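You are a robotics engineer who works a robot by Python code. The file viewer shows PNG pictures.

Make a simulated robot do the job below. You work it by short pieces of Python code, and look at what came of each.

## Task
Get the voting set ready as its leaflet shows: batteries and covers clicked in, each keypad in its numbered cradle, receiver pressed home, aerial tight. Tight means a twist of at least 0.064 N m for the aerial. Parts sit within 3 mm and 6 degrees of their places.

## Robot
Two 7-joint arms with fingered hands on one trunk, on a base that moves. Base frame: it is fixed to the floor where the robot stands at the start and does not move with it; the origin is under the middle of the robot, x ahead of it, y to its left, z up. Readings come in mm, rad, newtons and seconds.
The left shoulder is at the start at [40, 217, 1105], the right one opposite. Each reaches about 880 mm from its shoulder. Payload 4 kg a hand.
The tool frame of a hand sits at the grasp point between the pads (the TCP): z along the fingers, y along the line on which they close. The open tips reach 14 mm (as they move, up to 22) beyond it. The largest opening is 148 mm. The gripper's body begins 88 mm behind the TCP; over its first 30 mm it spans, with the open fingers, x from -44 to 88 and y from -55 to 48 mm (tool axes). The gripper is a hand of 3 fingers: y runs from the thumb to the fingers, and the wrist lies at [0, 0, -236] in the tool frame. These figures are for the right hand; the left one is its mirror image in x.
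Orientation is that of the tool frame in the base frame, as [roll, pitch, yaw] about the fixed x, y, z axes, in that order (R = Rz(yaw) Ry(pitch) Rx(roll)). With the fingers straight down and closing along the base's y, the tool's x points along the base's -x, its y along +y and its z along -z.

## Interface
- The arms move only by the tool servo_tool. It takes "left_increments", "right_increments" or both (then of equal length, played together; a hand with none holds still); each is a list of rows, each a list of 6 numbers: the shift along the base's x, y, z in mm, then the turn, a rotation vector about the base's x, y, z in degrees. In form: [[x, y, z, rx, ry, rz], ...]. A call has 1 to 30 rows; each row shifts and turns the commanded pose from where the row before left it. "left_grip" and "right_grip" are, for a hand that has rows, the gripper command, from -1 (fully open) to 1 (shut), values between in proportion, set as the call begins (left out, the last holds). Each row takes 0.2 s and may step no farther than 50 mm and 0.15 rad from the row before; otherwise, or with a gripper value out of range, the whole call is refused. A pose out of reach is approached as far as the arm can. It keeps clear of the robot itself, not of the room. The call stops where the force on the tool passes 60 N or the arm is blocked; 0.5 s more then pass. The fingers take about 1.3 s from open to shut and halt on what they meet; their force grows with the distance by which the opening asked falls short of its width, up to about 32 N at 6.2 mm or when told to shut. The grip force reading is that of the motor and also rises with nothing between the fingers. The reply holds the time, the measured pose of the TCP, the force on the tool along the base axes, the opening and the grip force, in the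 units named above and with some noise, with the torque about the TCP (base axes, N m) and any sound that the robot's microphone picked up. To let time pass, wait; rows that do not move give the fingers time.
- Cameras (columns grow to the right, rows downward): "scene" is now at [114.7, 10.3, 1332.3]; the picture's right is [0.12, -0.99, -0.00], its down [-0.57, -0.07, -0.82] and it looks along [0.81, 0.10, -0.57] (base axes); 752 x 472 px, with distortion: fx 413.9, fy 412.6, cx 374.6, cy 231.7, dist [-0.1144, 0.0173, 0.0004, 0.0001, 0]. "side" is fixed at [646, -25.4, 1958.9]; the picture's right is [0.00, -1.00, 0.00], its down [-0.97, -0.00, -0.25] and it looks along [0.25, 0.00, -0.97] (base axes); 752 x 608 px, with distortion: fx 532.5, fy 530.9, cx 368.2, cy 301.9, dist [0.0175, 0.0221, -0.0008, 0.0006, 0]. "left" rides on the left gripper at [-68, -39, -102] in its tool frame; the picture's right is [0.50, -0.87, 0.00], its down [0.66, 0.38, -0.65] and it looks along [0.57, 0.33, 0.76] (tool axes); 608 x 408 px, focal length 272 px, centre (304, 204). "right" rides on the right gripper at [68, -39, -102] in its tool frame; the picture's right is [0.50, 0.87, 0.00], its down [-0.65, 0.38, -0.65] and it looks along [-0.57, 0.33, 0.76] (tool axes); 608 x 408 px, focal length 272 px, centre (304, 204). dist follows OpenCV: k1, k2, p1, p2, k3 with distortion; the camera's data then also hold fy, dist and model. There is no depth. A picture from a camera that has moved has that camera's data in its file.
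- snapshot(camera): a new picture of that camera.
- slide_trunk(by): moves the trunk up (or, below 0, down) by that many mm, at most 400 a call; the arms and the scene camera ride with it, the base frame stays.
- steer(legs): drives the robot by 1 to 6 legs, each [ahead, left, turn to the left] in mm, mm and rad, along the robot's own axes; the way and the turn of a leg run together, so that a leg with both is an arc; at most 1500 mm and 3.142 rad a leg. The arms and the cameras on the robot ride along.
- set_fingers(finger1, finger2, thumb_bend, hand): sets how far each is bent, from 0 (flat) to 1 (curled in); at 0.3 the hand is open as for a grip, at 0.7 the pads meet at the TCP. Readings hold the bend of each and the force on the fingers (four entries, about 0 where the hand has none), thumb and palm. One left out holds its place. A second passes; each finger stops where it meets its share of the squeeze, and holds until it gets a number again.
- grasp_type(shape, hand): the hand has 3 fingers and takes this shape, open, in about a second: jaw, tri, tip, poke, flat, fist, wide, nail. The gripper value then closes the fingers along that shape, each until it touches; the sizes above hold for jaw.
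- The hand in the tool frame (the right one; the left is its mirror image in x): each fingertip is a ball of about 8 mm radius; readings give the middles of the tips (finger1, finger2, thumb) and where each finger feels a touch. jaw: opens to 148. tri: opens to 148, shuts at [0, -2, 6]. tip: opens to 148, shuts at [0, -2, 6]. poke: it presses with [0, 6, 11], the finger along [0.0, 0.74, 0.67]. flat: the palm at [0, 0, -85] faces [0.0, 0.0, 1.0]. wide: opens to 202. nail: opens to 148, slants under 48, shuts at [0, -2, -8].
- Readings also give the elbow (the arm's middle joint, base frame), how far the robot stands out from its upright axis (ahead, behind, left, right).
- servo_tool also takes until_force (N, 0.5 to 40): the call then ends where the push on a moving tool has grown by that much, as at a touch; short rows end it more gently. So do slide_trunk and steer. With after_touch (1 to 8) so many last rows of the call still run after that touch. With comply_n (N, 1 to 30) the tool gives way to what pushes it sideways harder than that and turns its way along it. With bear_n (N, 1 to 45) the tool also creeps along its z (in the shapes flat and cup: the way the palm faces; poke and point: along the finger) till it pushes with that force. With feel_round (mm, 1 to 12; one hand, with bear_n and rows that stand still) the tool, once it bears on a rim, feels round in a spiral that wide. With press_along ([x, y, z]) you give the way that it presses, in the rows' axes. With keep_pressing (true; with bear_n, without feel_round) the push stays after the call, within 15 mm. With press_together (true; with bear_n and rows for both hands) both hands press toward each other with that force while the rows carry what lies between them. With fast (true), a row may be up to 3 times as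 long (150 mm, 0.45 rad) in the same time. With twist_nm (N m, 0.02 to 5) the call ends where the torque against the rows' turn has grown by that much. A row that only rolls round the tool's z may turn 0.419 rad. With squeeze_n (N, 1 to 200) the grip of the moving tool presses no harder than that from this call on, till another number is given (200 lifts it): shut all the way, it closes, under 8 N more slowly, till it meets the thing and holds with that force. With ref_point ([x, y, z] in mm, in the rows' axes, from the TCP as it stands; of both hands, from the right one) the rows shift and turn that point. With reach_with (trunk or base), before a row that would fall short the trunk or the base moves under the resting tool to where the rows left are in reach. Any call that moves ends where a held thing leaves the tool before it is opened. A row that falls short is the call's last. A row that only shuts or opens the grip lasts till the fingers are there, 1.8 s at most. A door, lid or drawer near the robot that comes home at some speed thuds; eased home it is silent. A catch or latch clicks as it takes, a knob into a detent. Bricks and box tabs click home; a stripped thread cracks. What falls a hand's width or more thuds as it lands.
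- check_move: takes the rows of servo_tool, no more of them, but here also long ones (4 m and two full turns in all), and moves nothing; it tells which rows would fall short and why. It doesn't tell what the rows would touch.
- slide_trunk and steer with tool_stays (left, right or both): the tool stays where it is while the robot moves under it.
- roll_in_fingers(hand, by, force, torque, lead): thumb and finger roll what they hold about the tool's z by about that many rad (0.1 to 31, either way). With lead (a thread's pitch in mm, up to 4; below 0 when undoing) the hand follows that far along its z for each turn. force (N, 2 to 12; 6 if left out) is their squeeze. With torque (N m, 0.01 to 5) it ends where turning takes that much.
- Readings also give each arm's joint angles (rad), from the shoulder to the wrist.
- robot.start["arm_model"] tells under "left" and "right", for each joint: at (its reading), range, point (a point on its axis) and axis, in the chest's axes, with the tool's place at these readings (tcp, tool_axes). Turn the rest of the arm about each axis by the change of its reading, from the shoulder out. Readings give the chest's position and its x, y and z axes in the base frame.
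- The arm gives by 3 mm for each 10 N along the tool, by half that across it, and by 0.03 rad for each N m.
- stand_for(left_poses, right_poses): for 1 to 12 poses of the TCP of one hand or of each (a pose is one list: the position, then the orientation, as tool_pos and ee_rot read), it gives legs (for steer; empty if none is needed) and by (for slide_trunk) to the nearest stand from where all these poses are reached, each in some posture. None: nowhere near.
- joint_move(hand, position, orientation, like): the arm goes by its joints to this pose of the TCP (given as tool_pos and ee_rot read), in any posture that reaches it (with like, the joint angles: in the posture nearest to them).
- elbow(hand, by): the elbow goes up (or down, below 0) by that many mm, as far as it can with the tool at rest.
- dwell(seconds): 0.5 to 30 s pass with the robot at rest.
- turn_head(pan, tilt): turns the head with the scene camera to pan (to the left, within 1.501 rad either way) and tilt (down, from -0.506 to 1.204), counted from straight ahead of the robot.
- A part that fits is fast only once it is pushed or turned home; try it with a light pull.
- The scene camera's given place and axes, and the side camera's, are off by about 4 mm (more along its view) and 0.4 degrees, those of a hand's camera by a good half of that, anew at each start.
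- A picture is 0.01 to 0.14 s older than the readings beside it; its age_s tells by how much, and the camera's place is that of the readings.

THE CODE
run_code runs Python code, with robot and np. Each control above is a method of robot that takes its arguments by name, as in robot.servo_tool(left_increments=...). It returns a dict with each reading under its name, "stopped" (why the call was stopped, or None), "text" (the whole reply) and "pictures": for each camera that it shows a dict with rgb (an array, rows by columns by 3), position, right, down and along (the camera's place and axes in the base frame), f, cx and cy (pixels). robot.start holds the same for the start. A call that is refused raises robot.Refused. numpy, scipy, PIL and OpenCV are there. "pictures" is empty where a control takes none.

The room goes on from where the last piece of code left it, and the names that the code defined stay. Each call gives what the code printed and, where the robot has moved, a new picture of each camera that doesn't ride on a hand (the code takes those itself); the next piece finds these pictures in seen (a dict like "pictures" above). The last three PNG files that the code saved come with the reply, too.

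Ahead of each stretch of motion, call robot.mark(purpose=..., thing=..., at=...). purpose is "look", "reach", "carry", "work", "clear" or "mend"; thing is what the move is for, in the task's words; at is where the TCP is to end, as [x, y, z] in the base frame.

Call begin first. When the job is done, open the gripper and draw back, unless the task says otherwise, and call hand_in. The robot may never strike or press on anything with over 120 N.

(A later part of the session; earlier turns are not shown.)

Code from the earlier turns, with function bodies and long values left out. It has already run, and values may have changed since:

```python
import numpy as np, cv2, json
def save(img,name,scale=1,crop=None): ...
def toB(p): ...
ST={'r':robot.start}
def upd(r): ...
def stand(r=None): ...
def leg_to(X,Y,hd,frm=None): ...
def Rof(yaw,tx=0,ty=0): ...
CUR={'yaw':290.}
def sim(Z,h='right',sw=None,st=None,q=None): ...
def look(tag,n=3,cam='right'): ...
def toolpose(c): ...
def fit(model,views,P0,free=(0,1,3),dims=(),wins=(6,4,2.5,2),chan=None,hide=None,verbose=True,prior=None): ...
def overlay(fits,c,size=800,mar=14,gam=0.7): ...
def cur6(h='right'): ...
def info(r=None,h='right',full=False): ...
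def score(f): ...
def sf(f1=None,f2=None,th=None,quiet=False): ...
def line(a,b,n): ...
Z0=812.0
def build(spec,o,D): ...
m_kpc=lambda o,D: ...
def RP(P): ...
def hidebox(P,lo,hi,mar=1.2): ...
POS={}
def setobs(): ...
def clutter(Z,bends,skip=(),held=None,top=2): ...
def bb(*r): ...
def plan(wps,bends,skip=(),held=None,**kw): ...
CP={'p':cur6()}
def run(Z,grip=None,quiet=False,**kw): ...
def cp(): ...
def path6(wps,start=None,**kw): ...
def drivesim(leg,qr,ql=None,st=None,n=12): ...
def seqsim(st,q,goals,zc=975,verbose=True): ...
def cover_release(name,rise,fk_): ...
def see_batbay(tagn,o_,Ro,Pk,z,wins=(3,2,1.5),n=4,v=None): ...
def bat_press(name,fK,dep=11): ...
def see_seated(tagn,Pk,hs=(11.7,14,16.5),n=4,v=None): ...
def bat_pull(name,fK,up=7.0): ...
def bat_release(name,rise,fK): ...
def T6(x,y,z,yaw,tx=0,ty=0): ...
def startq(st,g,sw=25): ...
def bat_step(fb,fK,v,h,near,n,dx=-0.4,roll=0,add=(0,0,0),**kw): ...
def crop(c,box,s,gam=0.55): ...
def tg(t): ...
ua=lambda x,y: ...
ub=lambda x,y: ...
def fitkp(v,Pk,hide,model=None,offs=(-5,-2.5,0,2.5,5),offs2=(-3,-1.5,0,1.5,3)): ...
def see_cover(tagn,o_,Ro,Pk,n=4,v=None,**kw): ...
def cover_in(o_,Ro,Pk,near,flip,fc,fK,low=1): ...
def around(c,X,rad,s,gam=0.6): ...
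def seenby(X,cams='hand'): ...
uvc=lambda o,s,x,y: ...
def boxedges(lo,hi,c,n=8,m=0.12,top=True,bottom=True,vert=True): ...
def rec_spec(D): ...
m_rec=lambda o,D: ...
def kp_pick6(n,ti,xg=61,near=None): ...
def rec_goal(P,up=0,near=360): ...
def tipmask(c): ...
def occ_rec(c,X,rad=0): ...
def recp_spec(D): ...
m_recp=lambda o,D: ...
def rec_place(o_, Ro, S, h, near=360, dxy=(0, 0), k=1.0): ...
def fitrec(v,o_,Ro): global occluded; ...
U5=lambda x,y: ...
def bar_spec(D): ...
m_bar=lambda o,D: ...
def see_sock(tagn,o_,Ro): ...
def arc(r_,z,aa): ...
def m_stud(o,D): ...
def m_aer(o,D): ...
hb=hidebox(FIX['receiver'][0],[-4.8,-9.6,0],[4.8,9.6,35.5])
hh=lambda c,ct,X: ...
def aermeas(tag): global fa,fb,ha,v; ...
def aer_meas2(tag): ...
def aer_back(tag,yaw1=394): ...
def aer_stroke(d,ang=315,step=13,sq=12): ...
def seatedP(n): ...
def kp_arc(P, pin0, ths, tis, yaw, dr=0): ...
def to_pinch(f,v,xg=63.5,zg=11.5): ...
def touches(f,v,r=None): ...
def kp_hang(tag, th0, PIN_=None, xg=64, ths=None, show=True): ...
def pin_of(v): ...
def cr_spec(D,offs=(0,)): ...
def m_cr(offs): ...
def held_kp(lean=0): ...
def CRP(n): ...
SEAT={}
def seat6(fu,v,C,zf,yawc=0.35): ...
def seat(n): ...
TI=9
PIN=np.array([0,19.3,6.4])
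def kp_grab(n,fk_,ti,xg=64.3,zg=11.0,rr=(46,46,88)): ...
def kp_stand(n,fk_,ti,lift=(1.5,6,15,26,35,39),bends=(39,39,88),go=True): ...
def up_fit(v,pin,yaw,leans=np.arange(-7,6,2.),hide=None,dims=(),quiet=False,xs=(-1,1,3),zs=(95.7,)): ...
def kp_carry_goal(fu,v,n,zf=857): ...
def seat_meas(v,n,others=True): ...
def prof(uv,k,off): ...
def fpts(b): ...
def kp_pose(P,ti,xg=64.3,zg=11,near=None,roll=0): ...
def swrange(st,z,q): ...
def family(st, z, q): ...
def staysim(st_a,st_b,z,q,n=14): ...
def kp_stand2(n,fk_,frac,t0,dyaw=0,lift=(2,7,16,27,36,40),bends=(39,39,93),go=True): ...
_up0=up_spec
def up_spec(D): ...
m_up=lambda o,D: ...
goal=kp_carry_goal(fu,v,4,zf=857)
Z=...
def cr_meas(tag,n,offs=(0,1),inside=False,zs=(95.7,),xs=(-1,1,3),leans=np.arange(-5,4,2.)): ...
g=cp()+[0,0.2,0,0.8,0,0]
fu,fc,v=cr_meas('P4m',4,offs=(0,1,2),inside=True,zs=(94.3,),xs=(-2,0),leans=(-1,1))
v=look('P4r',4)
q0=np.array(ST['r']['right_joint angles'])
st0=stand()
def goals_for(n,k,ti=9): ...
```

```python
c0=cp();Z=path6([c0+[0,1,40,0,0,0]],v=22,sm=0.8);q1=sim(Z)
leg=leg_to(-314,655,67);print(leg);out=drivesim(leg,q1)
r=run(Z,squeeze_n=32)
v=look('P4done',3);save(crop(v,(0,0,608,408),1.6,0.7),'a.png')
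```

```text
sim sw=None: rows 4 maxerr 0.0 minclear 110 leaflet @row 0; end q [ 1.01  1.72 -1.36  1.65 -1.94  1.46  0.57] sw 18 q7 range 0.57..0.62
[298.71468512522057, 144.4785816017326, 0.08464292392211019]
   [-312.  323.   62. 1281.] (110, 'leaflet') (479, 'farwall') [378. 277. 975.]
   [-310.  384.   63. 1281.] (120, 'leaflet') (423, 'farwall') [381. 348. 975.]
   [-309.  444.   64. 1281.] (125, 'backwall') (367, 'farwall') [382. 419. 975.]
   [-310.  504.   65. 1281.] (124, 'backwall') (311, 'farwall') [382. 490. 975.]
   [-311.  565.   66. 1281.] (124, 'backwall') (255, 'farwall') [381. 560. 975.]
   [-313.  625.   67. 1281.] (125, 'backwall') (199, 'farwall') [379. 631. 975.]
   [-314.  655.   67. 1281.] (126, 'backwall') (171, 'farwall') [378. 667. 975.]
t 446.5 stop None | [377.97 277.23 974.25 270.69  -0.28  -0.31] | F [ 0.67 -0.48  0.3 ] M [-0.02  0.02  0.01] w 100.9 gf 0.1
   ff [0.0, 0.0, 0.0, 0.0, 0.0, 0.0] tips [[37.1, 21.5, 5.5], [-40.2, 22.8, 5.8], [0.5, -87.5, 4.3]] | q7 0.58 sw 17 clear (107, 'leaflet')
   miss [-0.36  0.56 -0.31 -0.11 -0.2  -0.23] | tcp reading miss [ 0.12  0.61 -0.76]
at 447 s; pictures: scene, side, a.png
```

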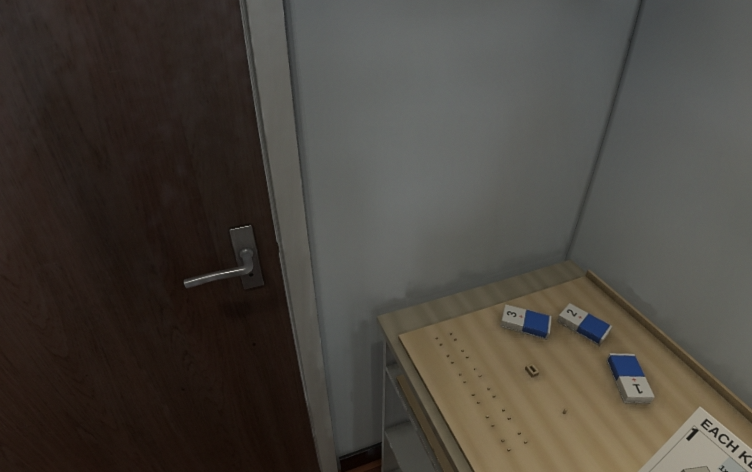

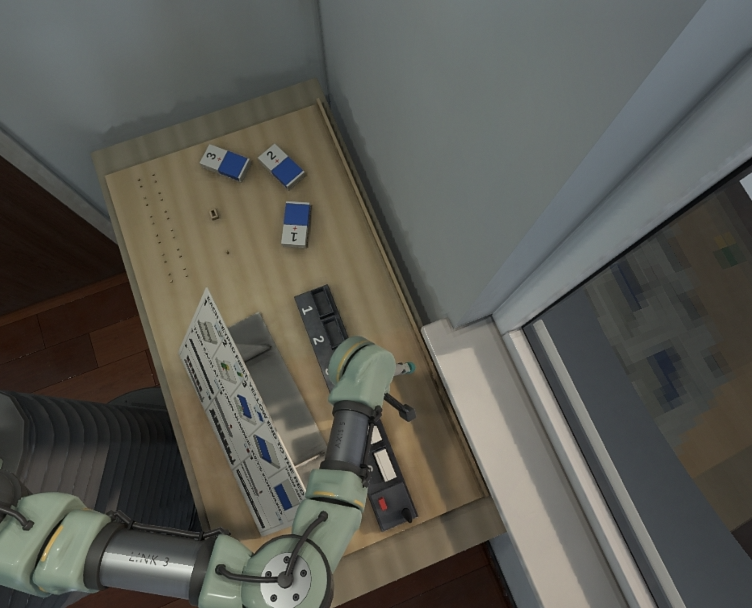

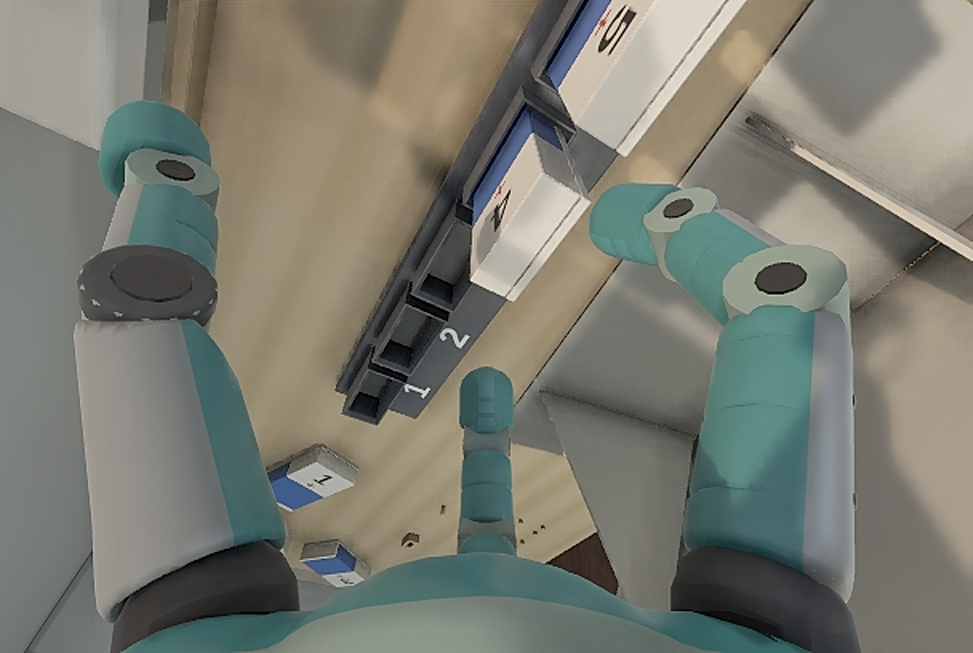

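```python
G=kp_pose(POS['K3'],TI,near=227);H=G.copy();H[2]+=36
robot.mark(purpose='reach',thing='keypad 3',at=toB(G[:3]).tolist())
r=upd(robot.steer(legs=[leg]));CUR['yaw']=275;CP['p']=cur6();info();print(stand())
Z=plan([T6(H[0]+14,H[1]-22,905,231,*G[4:]*0.9),H],bb(43,46,88));q=sim(np.vstack([Z,G]));print(clutter([G],bb(43,46,88),top=4))
```

```text
t 449.5 stop None | [379.65 660.01 973.96 275.15  -0.3   -0.26] | F [ 0.26 -0.43  0.5 ] M [ 0.02 -0.01 -0.01] w 100.9 gf 0.1
   ff [0.0, 0.1, 0.0, 0.0, 0.0, 0.0] tips [[37.1, 21.5, 5.5], [-40.2, 22.8, 5.8], [0.5, -87.5, 4.3]] | q7 0.58 sw 17 clear (127, 'backwall')
(np.float64(-313.3198296416197), np.float64(653.6150863094183), np.float64(66.56297830098643), np.float64(1279.7))
  sim sw=None: rows 11 maxerr 0.0 minclear 74 farwall @row 10; end q [ 1.05  1.   -1.38  1.6  -2.49  1.76  2.  ] sw 2 q7 range 0.59..2.00
  clutter [('K3', 17.6, 10, 17), ('K2', 47.7, 10, 53), ('farwall', 73.6, 10, 63)]
  check: every row is in reach
  sim sw=None: rows 12 maxerr 0.0 minclear 74 farwall @row 10; end q [ 0.98  0.96 -1.38  1.53 -2.5   1.67  2.01] sw 2 q7 range 0.59..2.01
[('K3', 0.9, 0, 17), ('K2', 27.1, 0, 53), ('farwall', 73.6, 0, 63), ('holder', 89.6, 0, 13)]
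at 450 s; pictures: scene, side
```

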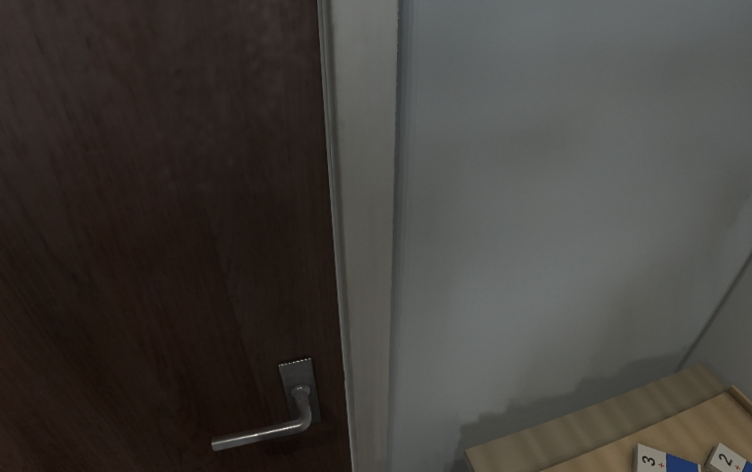

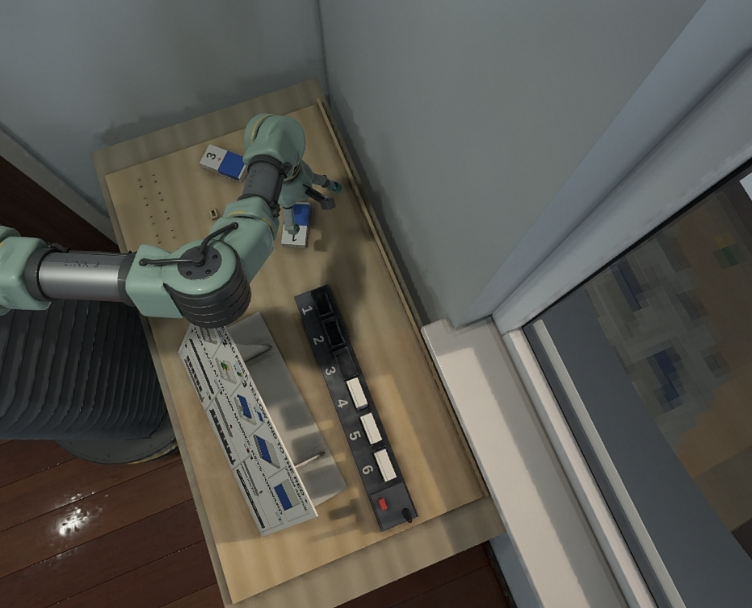

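```python
r=run(Z)
v=look('P3a',4);save(crop(v,(0,0,608,408),1.6,0.7),'a.png')
fk_=fitkp(v,POS['K3'],None,model=m_kpc);save(overlay(fk_,v),'b.png')
```

```text
t 452.2 stop None | [247.48 911.11 867.22 226.79  -6.35  -6.58] | F [0.48 0.13 1.  ] M [ 0.    0.01 -0.02] w 100.9 gf 0.0
   ff [0.1, 0.0, 0.0, 0.0, 0.0, 0.0] tips [[37.1, 21.5, 5.5], [-40.2, 22.8, 5.8], [0.5, -87.5, 4.3]] | q7 2.00 sw 1 clear (77, 'farwall')
   miss [-0.27 -0.15 -1.12 -0.2  -0.21 -0.  ] | tcp reading miss [-0.01 -0.48 -1.44]
  kp [(122, [280.9, 881.6, 813.5, 136.9]), (88, [278.1, 884.7, 813.0, 136.9]), (88, [278.1, 884.7, 813.0, 136.9])]
at 452 s; pictures: scene, side, a.png, b.png
```

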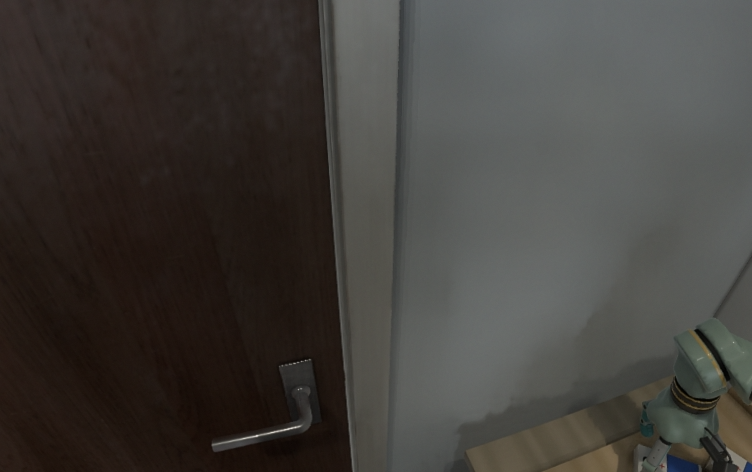

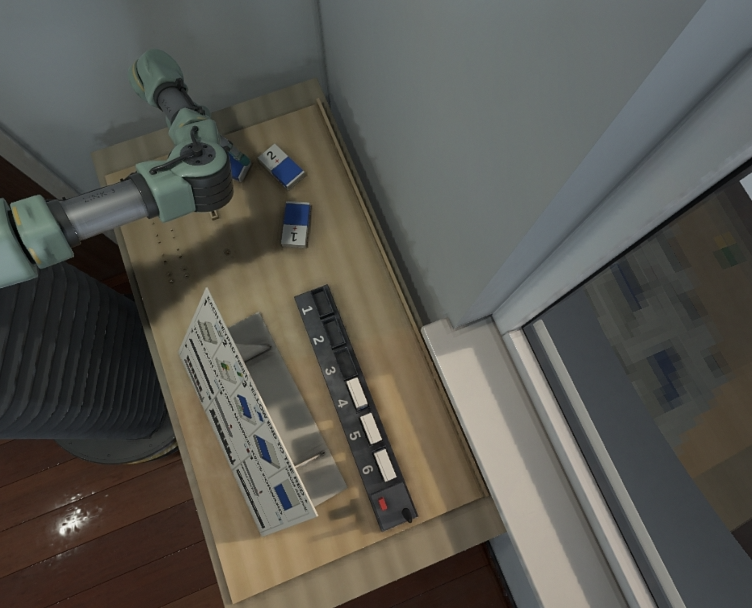

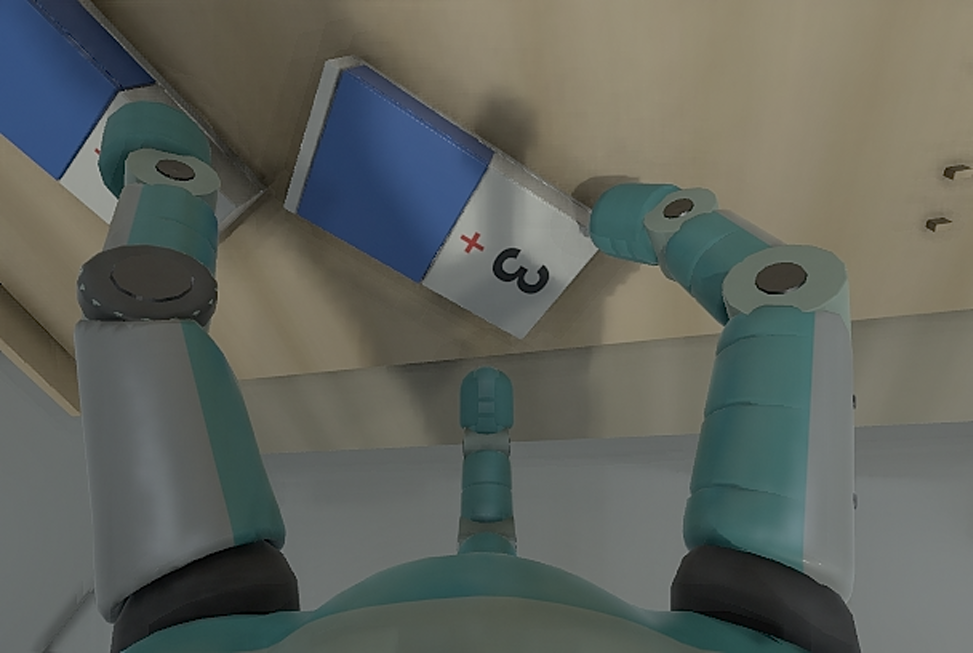

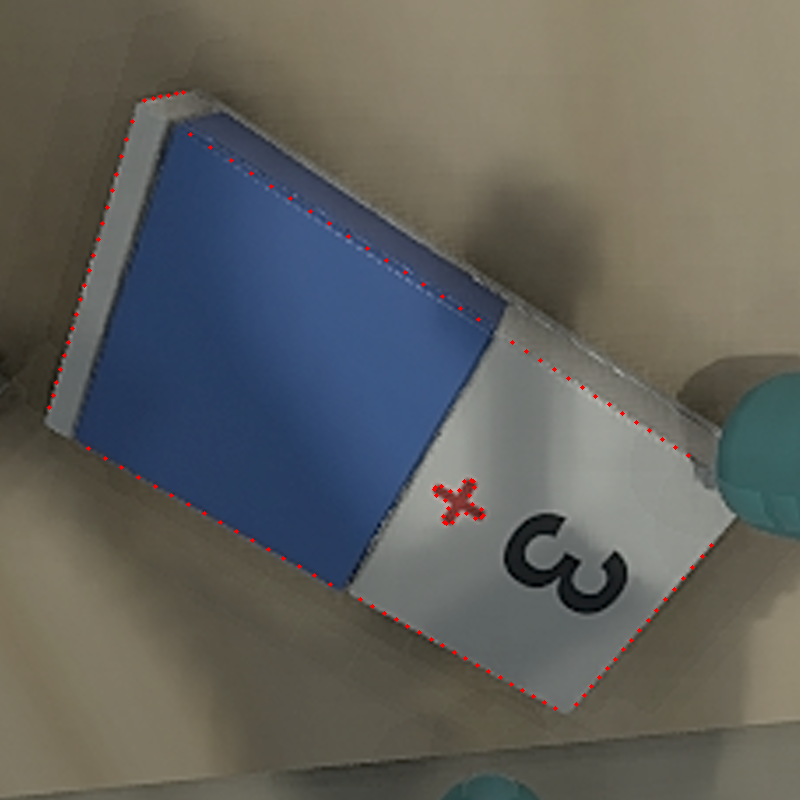

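```python
def to_pinch(f,v,xg=63.5,zg=11.5,yg=0):
    p,R=toolpose(v);tgt=f['P'][:3]+RP(f['P'])@[xg,yg,zg];return tgt-(p+R@PIN)
def kp_grab(n,fk_,ti,xg=63.3,zg=10.5,yg=0.8,rr=(43,46,88),sq=8):
    POS[n]=np.r_[fk_['P'][:2],Z0,fk_['P'][3],0,0];setobs()
    zo=0.5*(fk_['P'][2]-Z0)+0.35
    G=kp_pose(POS[n],ti,xg=xg,zg=zg+zo,near=CUR['yaw']);G[:3]+=RP(POS[n])@[0,yg,0];m=G.copy();m[2]+=20
    Z=path6([m,G],v=11,sm=0.8);sim(Z);print('  clutter',clutter(Z,bb(*rr),top=3))
    r=run(Z,squeeze_n=sq)
    v=look(n+'c',4);f=fitkp(v,POS[n],None,model=m_kpc,offs=(-2.5,0,2.5),offs2=(-1.5,0,1.5));d=to_pinch(f,v,xg,zg,yg);print('  to pinch',d,'in kp',RP(f['P']).T@d)
    if abs(d[2])>1.5 or np.hypot(d[0],d[1])>2.2:
        save(overlay(f,v),'b.png');return f,v,False
    return kp_close(n,f)
def kp_close(n,f):
    r=sf(24,24)
    v=look(n+'g',4);f=fitkp(v,np.r_[f['P'][:4],0,0],None,model=m_kpc,offs=(-2.5,0,2.5),offs2=(-1.5,0,1.5));save(overlay(f,v),'b.png');touches(f,v)
    return f,v,True
fk_,v,ok=kp_grab('K3',fk_,TI);print(ok)
```

```text
sim sw=None: rows 6 maxerr 0.0 minclear 73 farwall @row 0; end q [ 0.97  0.96 -1.36  1.54 -2.51  1.68  2.01] sw 2 q7 range 2.00..2.01
  clutter [('K3', 1.7, 4, 17), ('K2', 27.5, 6, 53), ('farwall', 72.8, 4, 63)]
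t 453.7 stop None | [247.34 909.65 832.64 226.85  -6.39  -6.55] | F [-0.5   0.09 -0.1 ] M [ 0.01  0.01 -0.02] w 102.9 gf 0.1
   ff [0.0, 0.1, 0.0, 0.0, 0.0, 0.1] tips [[37.1, 21.5, 5.5], [-40.2, 22.8, 5.8], [-0.1, -91.1, 1.7]] | q7 2.02 sw 2 clear (77, 'farwall')
   miss [-0.01 -2.3  -0.3  -0.06 -0.24  0.02] | tcp reading miss [-0.61  0.4   0.36]
  kp [(127, [281.8, 879.7, 812.3, 137.0]), (87, [278.7, 882.7, 812.2, 136.9]), (87, [278.7, 882.7, 812.2, 136.9])]
  to pinch [ 0.84  0.4  -0.47] in kp [-0.34 -0.86 -0.47]
t 455.4 stop None | [247.34 909.71 832.51 226.83  -6.41  -6.53] | F [0.26 0.11 0.6 ] M [0.01 0.05 0.04] w 97.9 gf 2.5
   ff [2.8, 2.7, 0.0, 0.0, 0.0, 0.1] tips [[31.6, 17.4, 7.8], [-33.5, 18.6, 6.5], [-0.1, -91.1, 1.7]] | q7 2.02 sw 2 clear (77, 'farwall')
   >> ['right_mean force: [0.1, 0.11, 0.03]', 'right_touch: [[25.6, 17.3, 8.2], [-28.1, 18.0, 7.1], -]']
  kp [(123, [282.6, 877.6, 812.3, 137.0]), (81, [279.7, 880.6, 812.0, 137.0]), (80, [279.7, 880.6, 812.0, 137.0])]
  touch in kp [[63.6, 26.1, 9.5], [64.2, -27.6, 10.3]] tips in kp [[63.8, 32.1, 9.9], [64.9, -33.0, 10.7]]
True
at 455 s; pictures: scene, side, b.png
```

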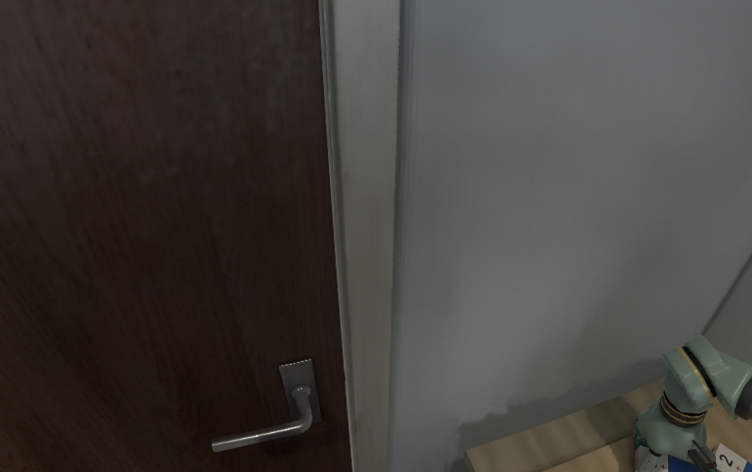

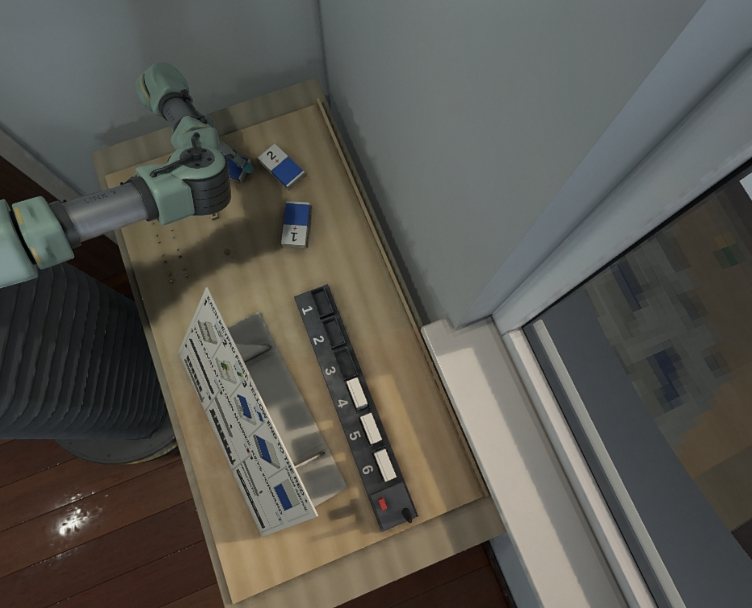

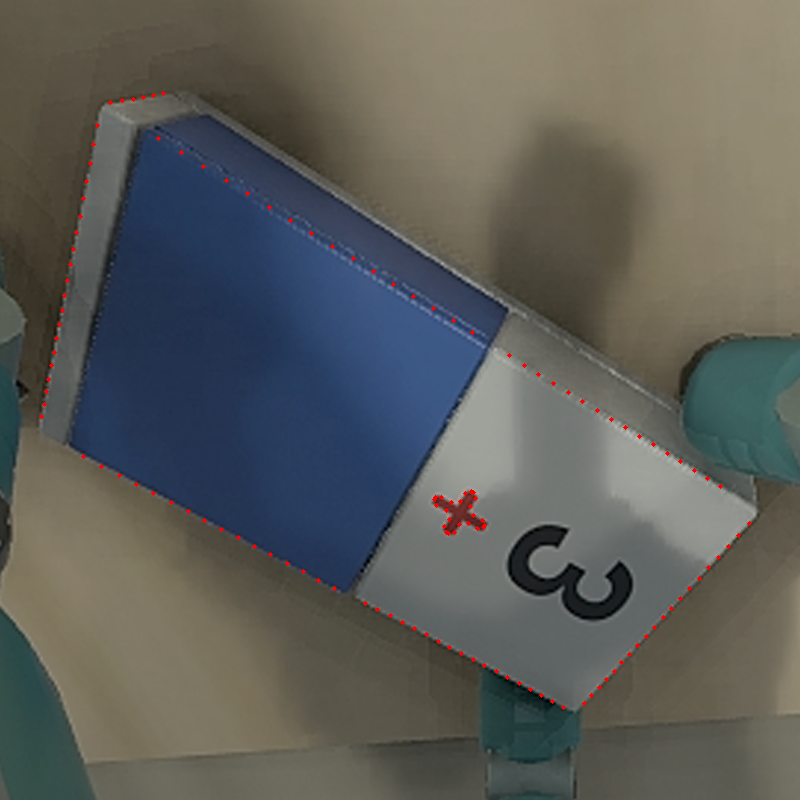

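```python
def kp_stand(n,fk_,ti,lift=(1,5,11,15,16),bends=(38,38,91),dr=-0.2):
    tc=np.array([t for t in ST['r']['right_touch'][:2]]).mean(0);tc[0]=0
    PK=np.r_[fk_['P'][:2],Z0,fk_['P'][3],0,0];c0=cp();PK[:2]+=(c0-cur6())[:2]
    global PIN
    keep=PIN;PIN=tc;pin0=c0[:3]+Rof(*c0[3:])@PIN
    ths=np.array([0,2.5,8,16,25,35,45,55,65,74,81,86,89,90.2]);Z=kp_arc(PK,pin0,ths,np.interp(ths,[35,85],[ti,0]),c0[3],dr=dr);Z[0]=c0;PIN=keep
    Z=np.vstack([Z]+[Z[-1]+[0,0,h,0,0,0] for h in lift]);sim(Z);cl=clutter(Z,bb(*bends),skip=(n,),top=3);print('  clutter',cl);assert cl[0][1]>4
    r=run(Z);del POS[n];setobs()
    v=look(n+'up',4);fu=up_fit(v,*pin_of(v),leans=np.arange(-9,4,2.),xs=(-2,0,2),zs=(94.8,));touches(fu,v);save(crop(v,(0,0,608,408),1.6,0.7),'a.png');save(overlay(fu,v),'b.png');return fu,v
robot.mark(purpose='carry',thing='keypad 3',at=toB(np.array([379,347.5,934.])).tolist())
fu,v=kp_stand('K3',fk_,TI)
```

```text
sim sw=None: rows 18 maxerr 0.0 minclear 74 farwall @row 0; end q [ 1.03  1.29 -1.25  1.59 -2.21  1.64  1.71] sw 4 q7 range 1.71..2.01
  clutter [('K2', 27.2, 0, 53), ('farwall', 72.8, 0, 63), ('K1', 76.4, 13, 53)]
t 460.4 stop None | [326.3  840.09 929.58 226.83   0.03  -0.12] | F [-0.72 -0.47 -0.7 ] M [-0.01 -0.01  0.  ] w 98.0 gf 2.6
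   ff [2.6, 2.5, 0.1, 0.0, 0.1, 0.0] tips [[31.6, 17.4, 7.8], [-33.5, 18.6, 6.5], [-0.1, -91.1, 1.7]] | q7 1.71 sw 4 clear (103, 'leaflet')
   >> ['right_touch: [[25.8, 17.1, 8.1], [-27.6, 17.8, 6.3], -]']
   miss [ 0.84  1.33 -0.37 -0.06  0.03 -0.12] | tcp reading miss [1.45 2.04 1.15]
  up [(137, -5.7), (132, -5.8), (126, -4.4), (125, -4.3), (123, -4.4)] P [320.43 847.26 826.02 -42.48  -0.48  -5.7 ]
  touch in kp [[1.3, -27.7, 95.5], [1.4, 25.7, 97.9]] tips in kp [[0.9, -33.5, 95.8], [0.7, 31.6, 97.8]]
at 460 s; pictures: scene, side, a.png, b.png
```

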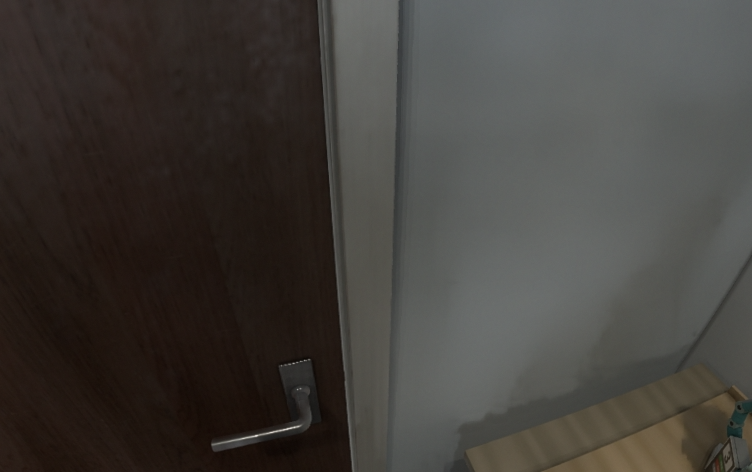

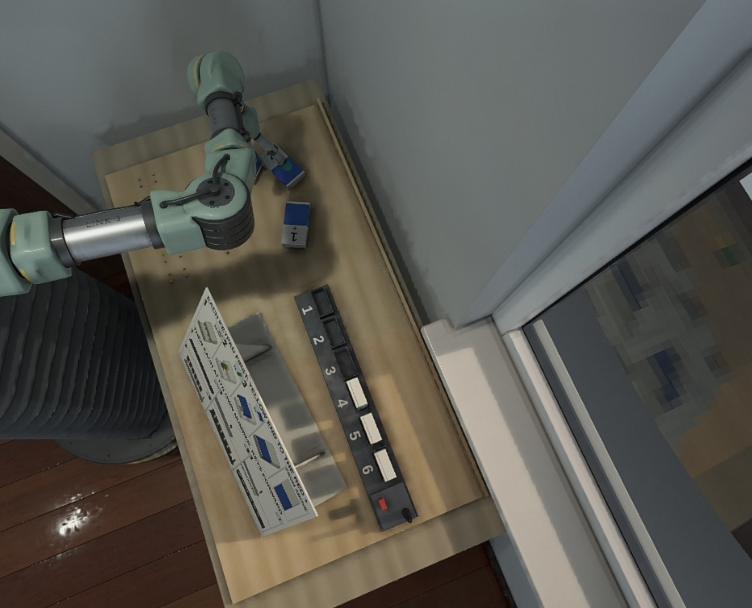

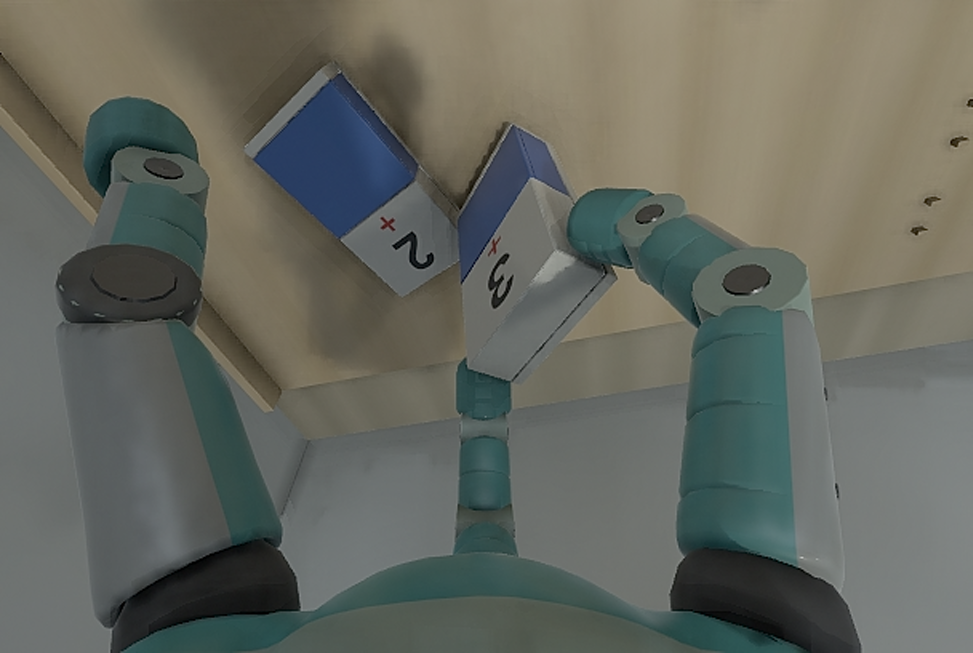

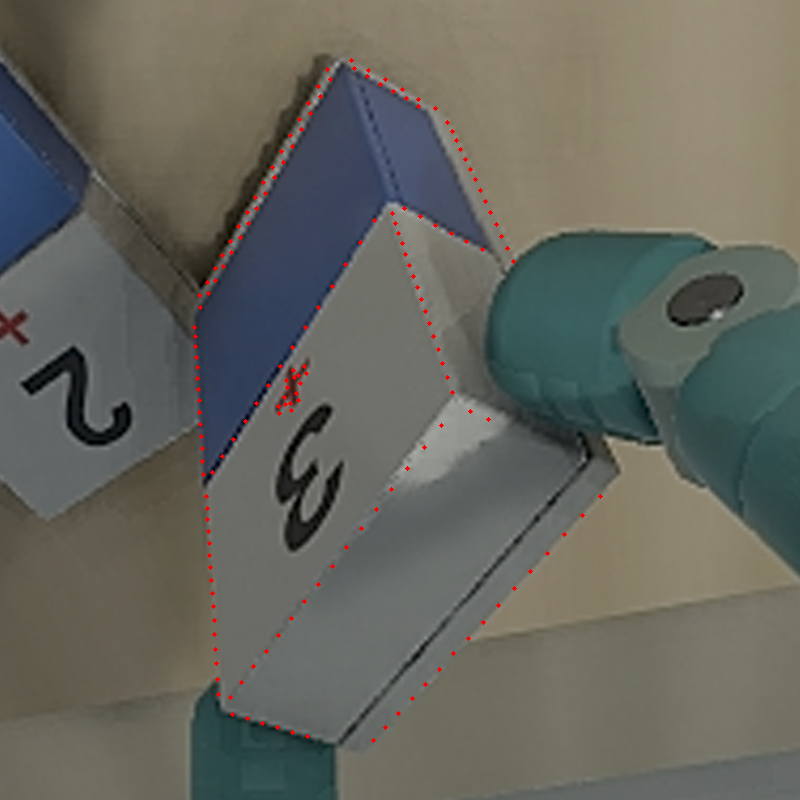

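```python
goal=kp_carry_goal(fu,v,3,zf=857.5);goal[4]=0;goal[5]=min(goal[5],5.0);goal[0]-=1;print(goal)
c0=cp()
Z=plan([c0+[0,-4,26,0,0,0],T6(360,700,970,245,0,1),T6(goal[0],goal[1]+55,972,268,*goal[4:]),goal],bb(38,38,91),held=held_kp(),v=32,w=7)
r=run(Z)
fu,fc,v=cr_meas('P3k',3,offs=(0,1,2),zs=(96.5,),xs=(-1,1,3),leans=(-5,-3,-1,1))
```

```text
[378.76 346.03 959.63 269.68   0.     5.  ]
  sim sw=None: rows 20 maxerr 0.0 minclear 103 leaflet @row 0; end q [ 1.1   2.05 -1.92  1.2  -1.35  1.25 -0.25] sw 44 q7 range -0.25..1.70
  clutter [('K2', 10.4, 0, 69), ('cradles', 11.2, 19, 69), ('S4', 15.8, 19, 75)]
  check: every row is in reach
t 465.6 stop None | [380.18 349.13 960.68 269.63   0.15   4.92] | F [-0.    0.54 -1.3 ] M [-0.   -0.03 -0.01] w 97.9 gf 2.3
   ff [2.6, 2.6, 0.0, 0.0, 0.0, 0.0] tips [[31.6, 17.4, 7.8], [-33.5, 18.6, 6.5], [-0.1, -91.1, 1.7]] | q7 -0.24 sw 41 clear (126, 'backwall')
   >> ['right_touch: [[26.2, 16.5, 8.2], [-28.8, 18.3, 7.5], -]']
   miss [ 1.42  3.1   1.05 -0.05  0.15 -0.08] | tcp reading miss [1.29 0.5  0.47]
  up [(142, -1.2), (138, -1.1), (136, -1.2), (135, -1.3), (134, -0.5)] P [363.57 350.34 859.07   0.1    0.22  -1.22]
  touch in kp [[1.3, -26.9, 94.9], [0.0, 28.1, 95.7]] tips in kp [[0.4, -32.3, 95.4], [-0.1, 32.8, 96.7]]
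  cradle [(184, [360.7, 348.9, 850.1, 0.5]), (142, [360.0, 344.9, 846.9, 0.5]), (142, [360.0, 344.9, 846.9, 0.5])]
  foot - cradle rim centre [2.86 1.42 9.  ] dyaw -0.4 lean [ 0.22 -1.22]
at 466 s; pictures: scene, side, a.png, b.png
```

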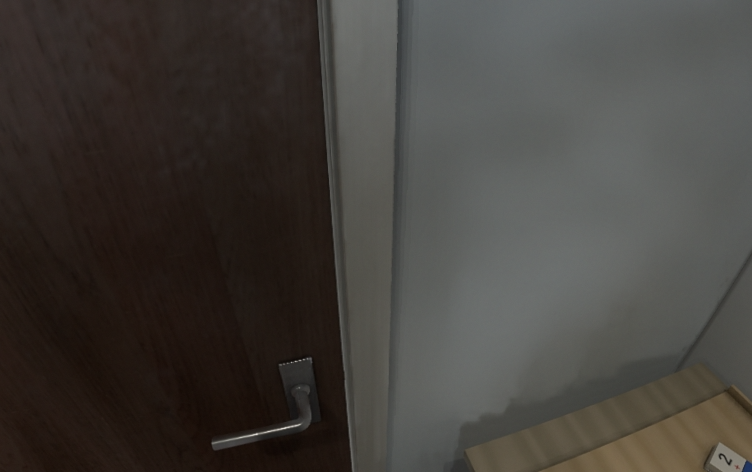

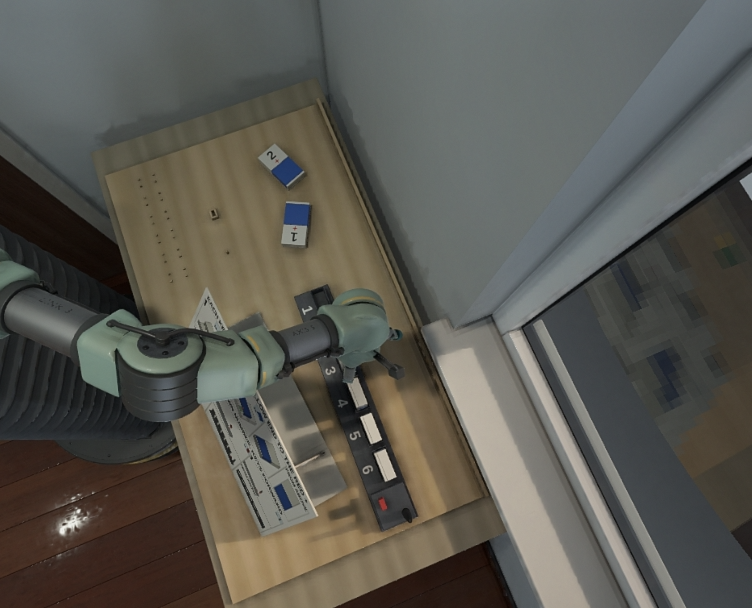

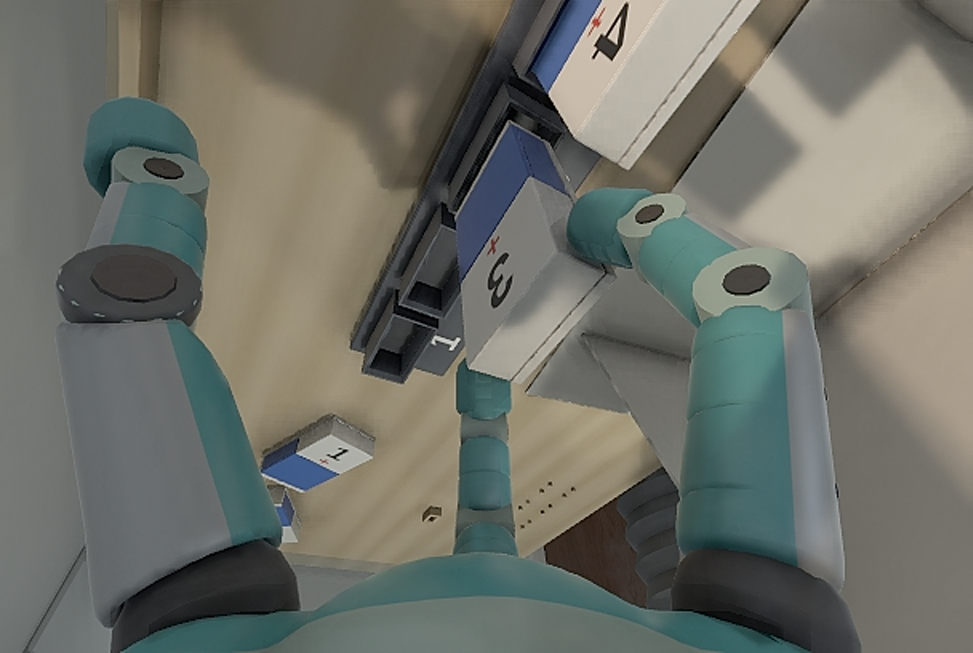

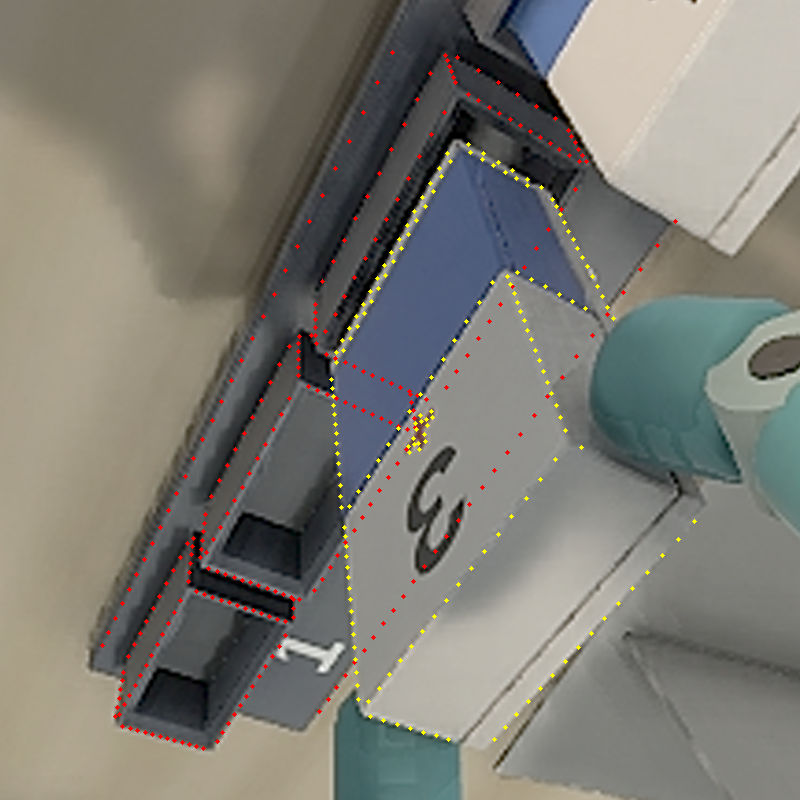

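```python
def kp_insert(n,dxy,dyaw,zend=934.3,back=0.0,uf=2.2):
    c0=cp();m=c0.copy();m[:2]+=dxy;m[2]-=6;m[3]+=dyaw;m2=m.copy();m2[2]-=9;g=m2.copy();g[2]=zend;g[0]+=back
    Z=np.vstack([line(c0,m,2),line(m,m2,3)[1:],line(m2,g,4)[1:]])
    return run(Z,until_force=uf)
r=kp_insert(3,[-2.1,-0.3],0.3,back=1.0)
fu,fc,v=cr_meas('P3m',3,offs=(0,1,2),inside=True,zs=(96,),xs=(-1,1),leans=(-2,0))
```

```text
t 467.8 stop None | [378.68 346.45 934.44 269.67   0.15   5.22] | F [-0.3  -0.21 -1.4 ] M [ 0.   -0.02  0.  ] w 97.9 gf 2.9
   ff [2.6, 2.4, 0.1, 0.1, 0.0, 0.0] tips [[31.6, 17.4, 7.8], [-33.5, 18.6, 6.5], [-0.1, -91.1, 1.7]] | q7 -0.24 sw 43 clear (125, 'leaflet')
   >> ['right_touch: [[25.3, 16.3, 8.1], [-27.8, 17.0, 7.6], -]']
   miss [ 0.89  0.55  0.14 -0.31  0.13  0.23] | tcp reading miss [-0.49  0.2   1.9 ]
  up [(119, -0.6), (118, -0.7), (118, -0.6), (90, -1.9)] P [360.85 347.31 832.63  -0.06  -0.19  -0.63]
  touch in kp [[1.8, -26.4, 95.1], [1.4, 26.7, 95.9]] tips in kp [[0.7, -32.7, 95.4], [-0.0, 32.4, 97.2]]
  cradle [(181, [361.8, 346.3, 848.9, 0.5]), (159, [361.5, 347.4, 848.1, 0.4]), (159, [361.5, 347.4, 848.1, 0.4])]
  foot - cradle rim centre [ -0.95   0.97 -16.27] dyaw -0.5 lean [-0.19 -0.63]
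at 468 s; pictures: scene, side, a.png, b.png
```

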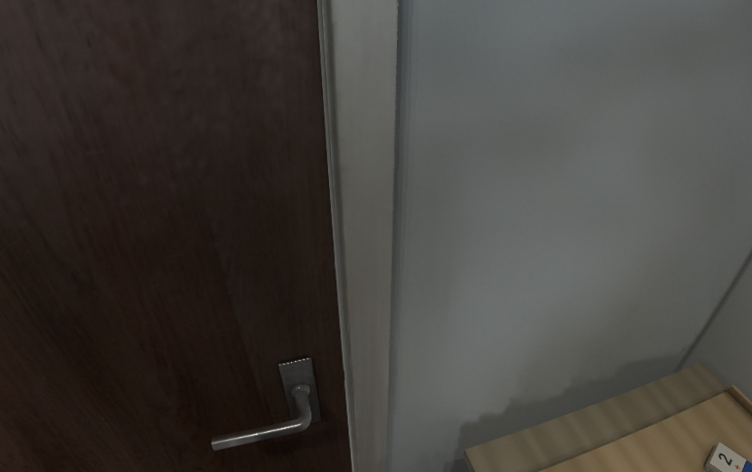

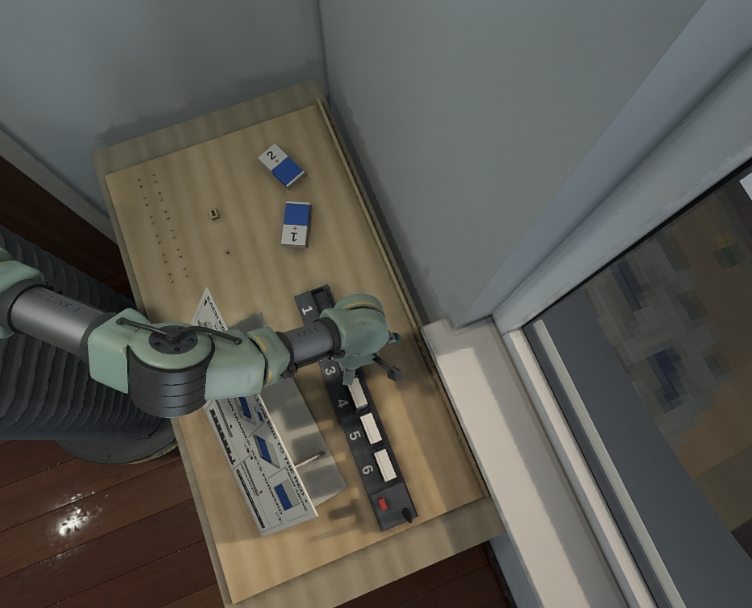

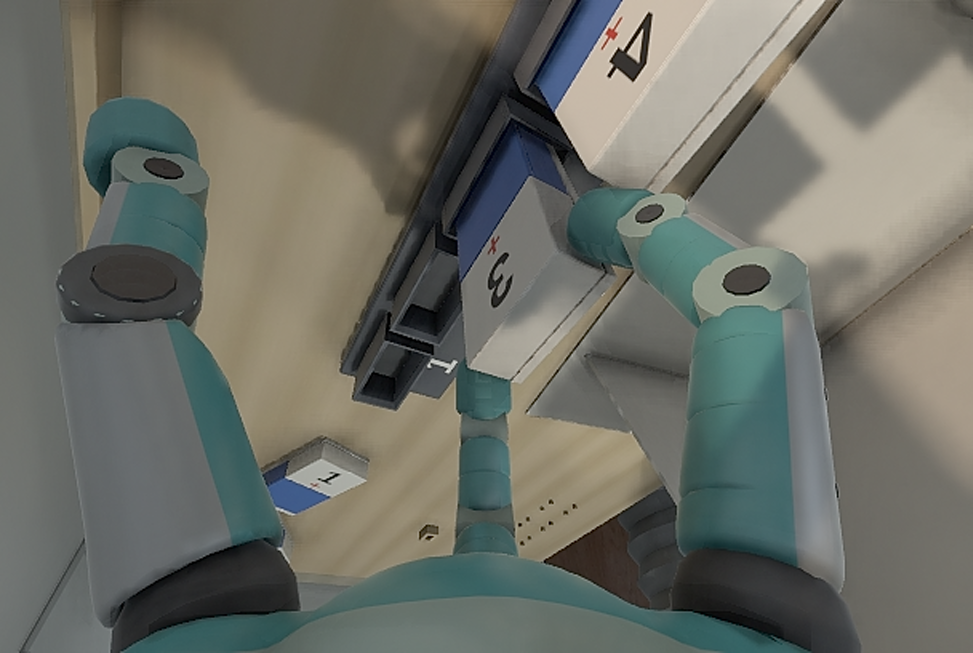

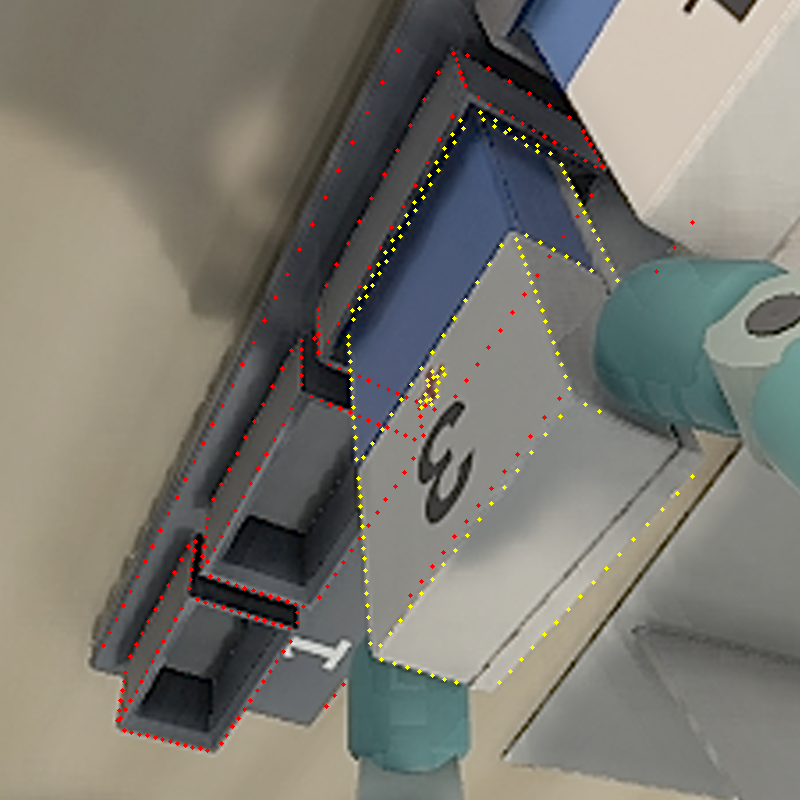

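```python
robot.mark(purpose='clear',thing='keypad 3',at=toB(np.array([379,349,972.])).tolist())
r=sf(42.5,45);seat(3)
v=look('P3r',4);save(crop(v,(0,0,608,408),1.6,0.7),'a.png');f=seat_meas(v,3)
c0=cp();G=kp_pose(POS['K2'],TI,xg=62.5,near=203);H=G.copy();H[2]+=36
Z=plan([c0+[0,1,44,0,0,0],T6(385,620,965,236,*G[4:]*0.3),T6(H[0]+2,H[1]-22,905,207,*G[4:]*0.9),H],bb(43,46,90));q=sim(np.vstack([Z,G]));print(clutter(Z[2:],bb(43,46,90),top=3),clutter([G],bb(43,46,90),top=4));print(np.round(Z[:4],1))
```

```text
t 468.7 stop None | [378.78 346.75 934.7  269.67   0.21   5.21] | F [0.29 0.74 0.2 ] M [ 0.   -0.02  0.01] w 102.5 gf 0.6
   ff [0.2, 0.0, 0.1, 0.1, 0.0, 0.0] tips [[37.2, 21.3, 6.8], [-39.9, 21.3, 6.3], [-0.5, -90.2, 1.6]] | q7 -0.24 sw 43 clear (125, 'leaflet')
   >> ['right_mean force: [-0.09, -0.02, -0.17]']
  seat 3 [(117, [361.6, 347.1, 823.1, -0.5, 0.0, -0.0]), (87, [362.7, 346.5, 825.6, 0.0, 0.0, -0.5]), (86, [360.5, 349.8, 820.3, 0.2, 0.0, -0.3])]
  sim sw=None: rows 17 maxerr 0.0 minclear 96 leaflet @row 13; end q [ 1.    1.04 -1.23  1.16 -2.4   1.73  1.92] sw 0 q7 range -0.24..1.92
  clutter [('S4', 0.5, 0, 17), ('S3', 4.2, 0, 17), ('K2', 17.6, 16, 17)]
  check: every row is in reach
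  sim sw=None: rows 18 maxerr 0.0 minclear 79 table @row 17; end q [ 0.94  0.98 -1.21  1.07 -2.39  1.64  1.92] sw 1 q7 range -0.24..1.92
[('S3', 15.8, 0, 17), ('S4', 16.5, 0, 17), ('K2', 17.6, 15, 17)] [('K2', 0.9, 0, 17), ('K1', 39.7, 0, 53), ('lip', 103.3, 0, 53), ('farwall', 112.1, 0, 63)]
[[377.9 346.  934.7 269.9   0.1   5.1]
 [377.9 346.2 937.9 269.9   0.1   5.1]
 [377.9 349.5 954.4 269.5   0.    5. ]
 [378.4 368.8 972.5 267.2  -0.1   4.6]]
at 469 s; pictures: scene, side, a.png
```

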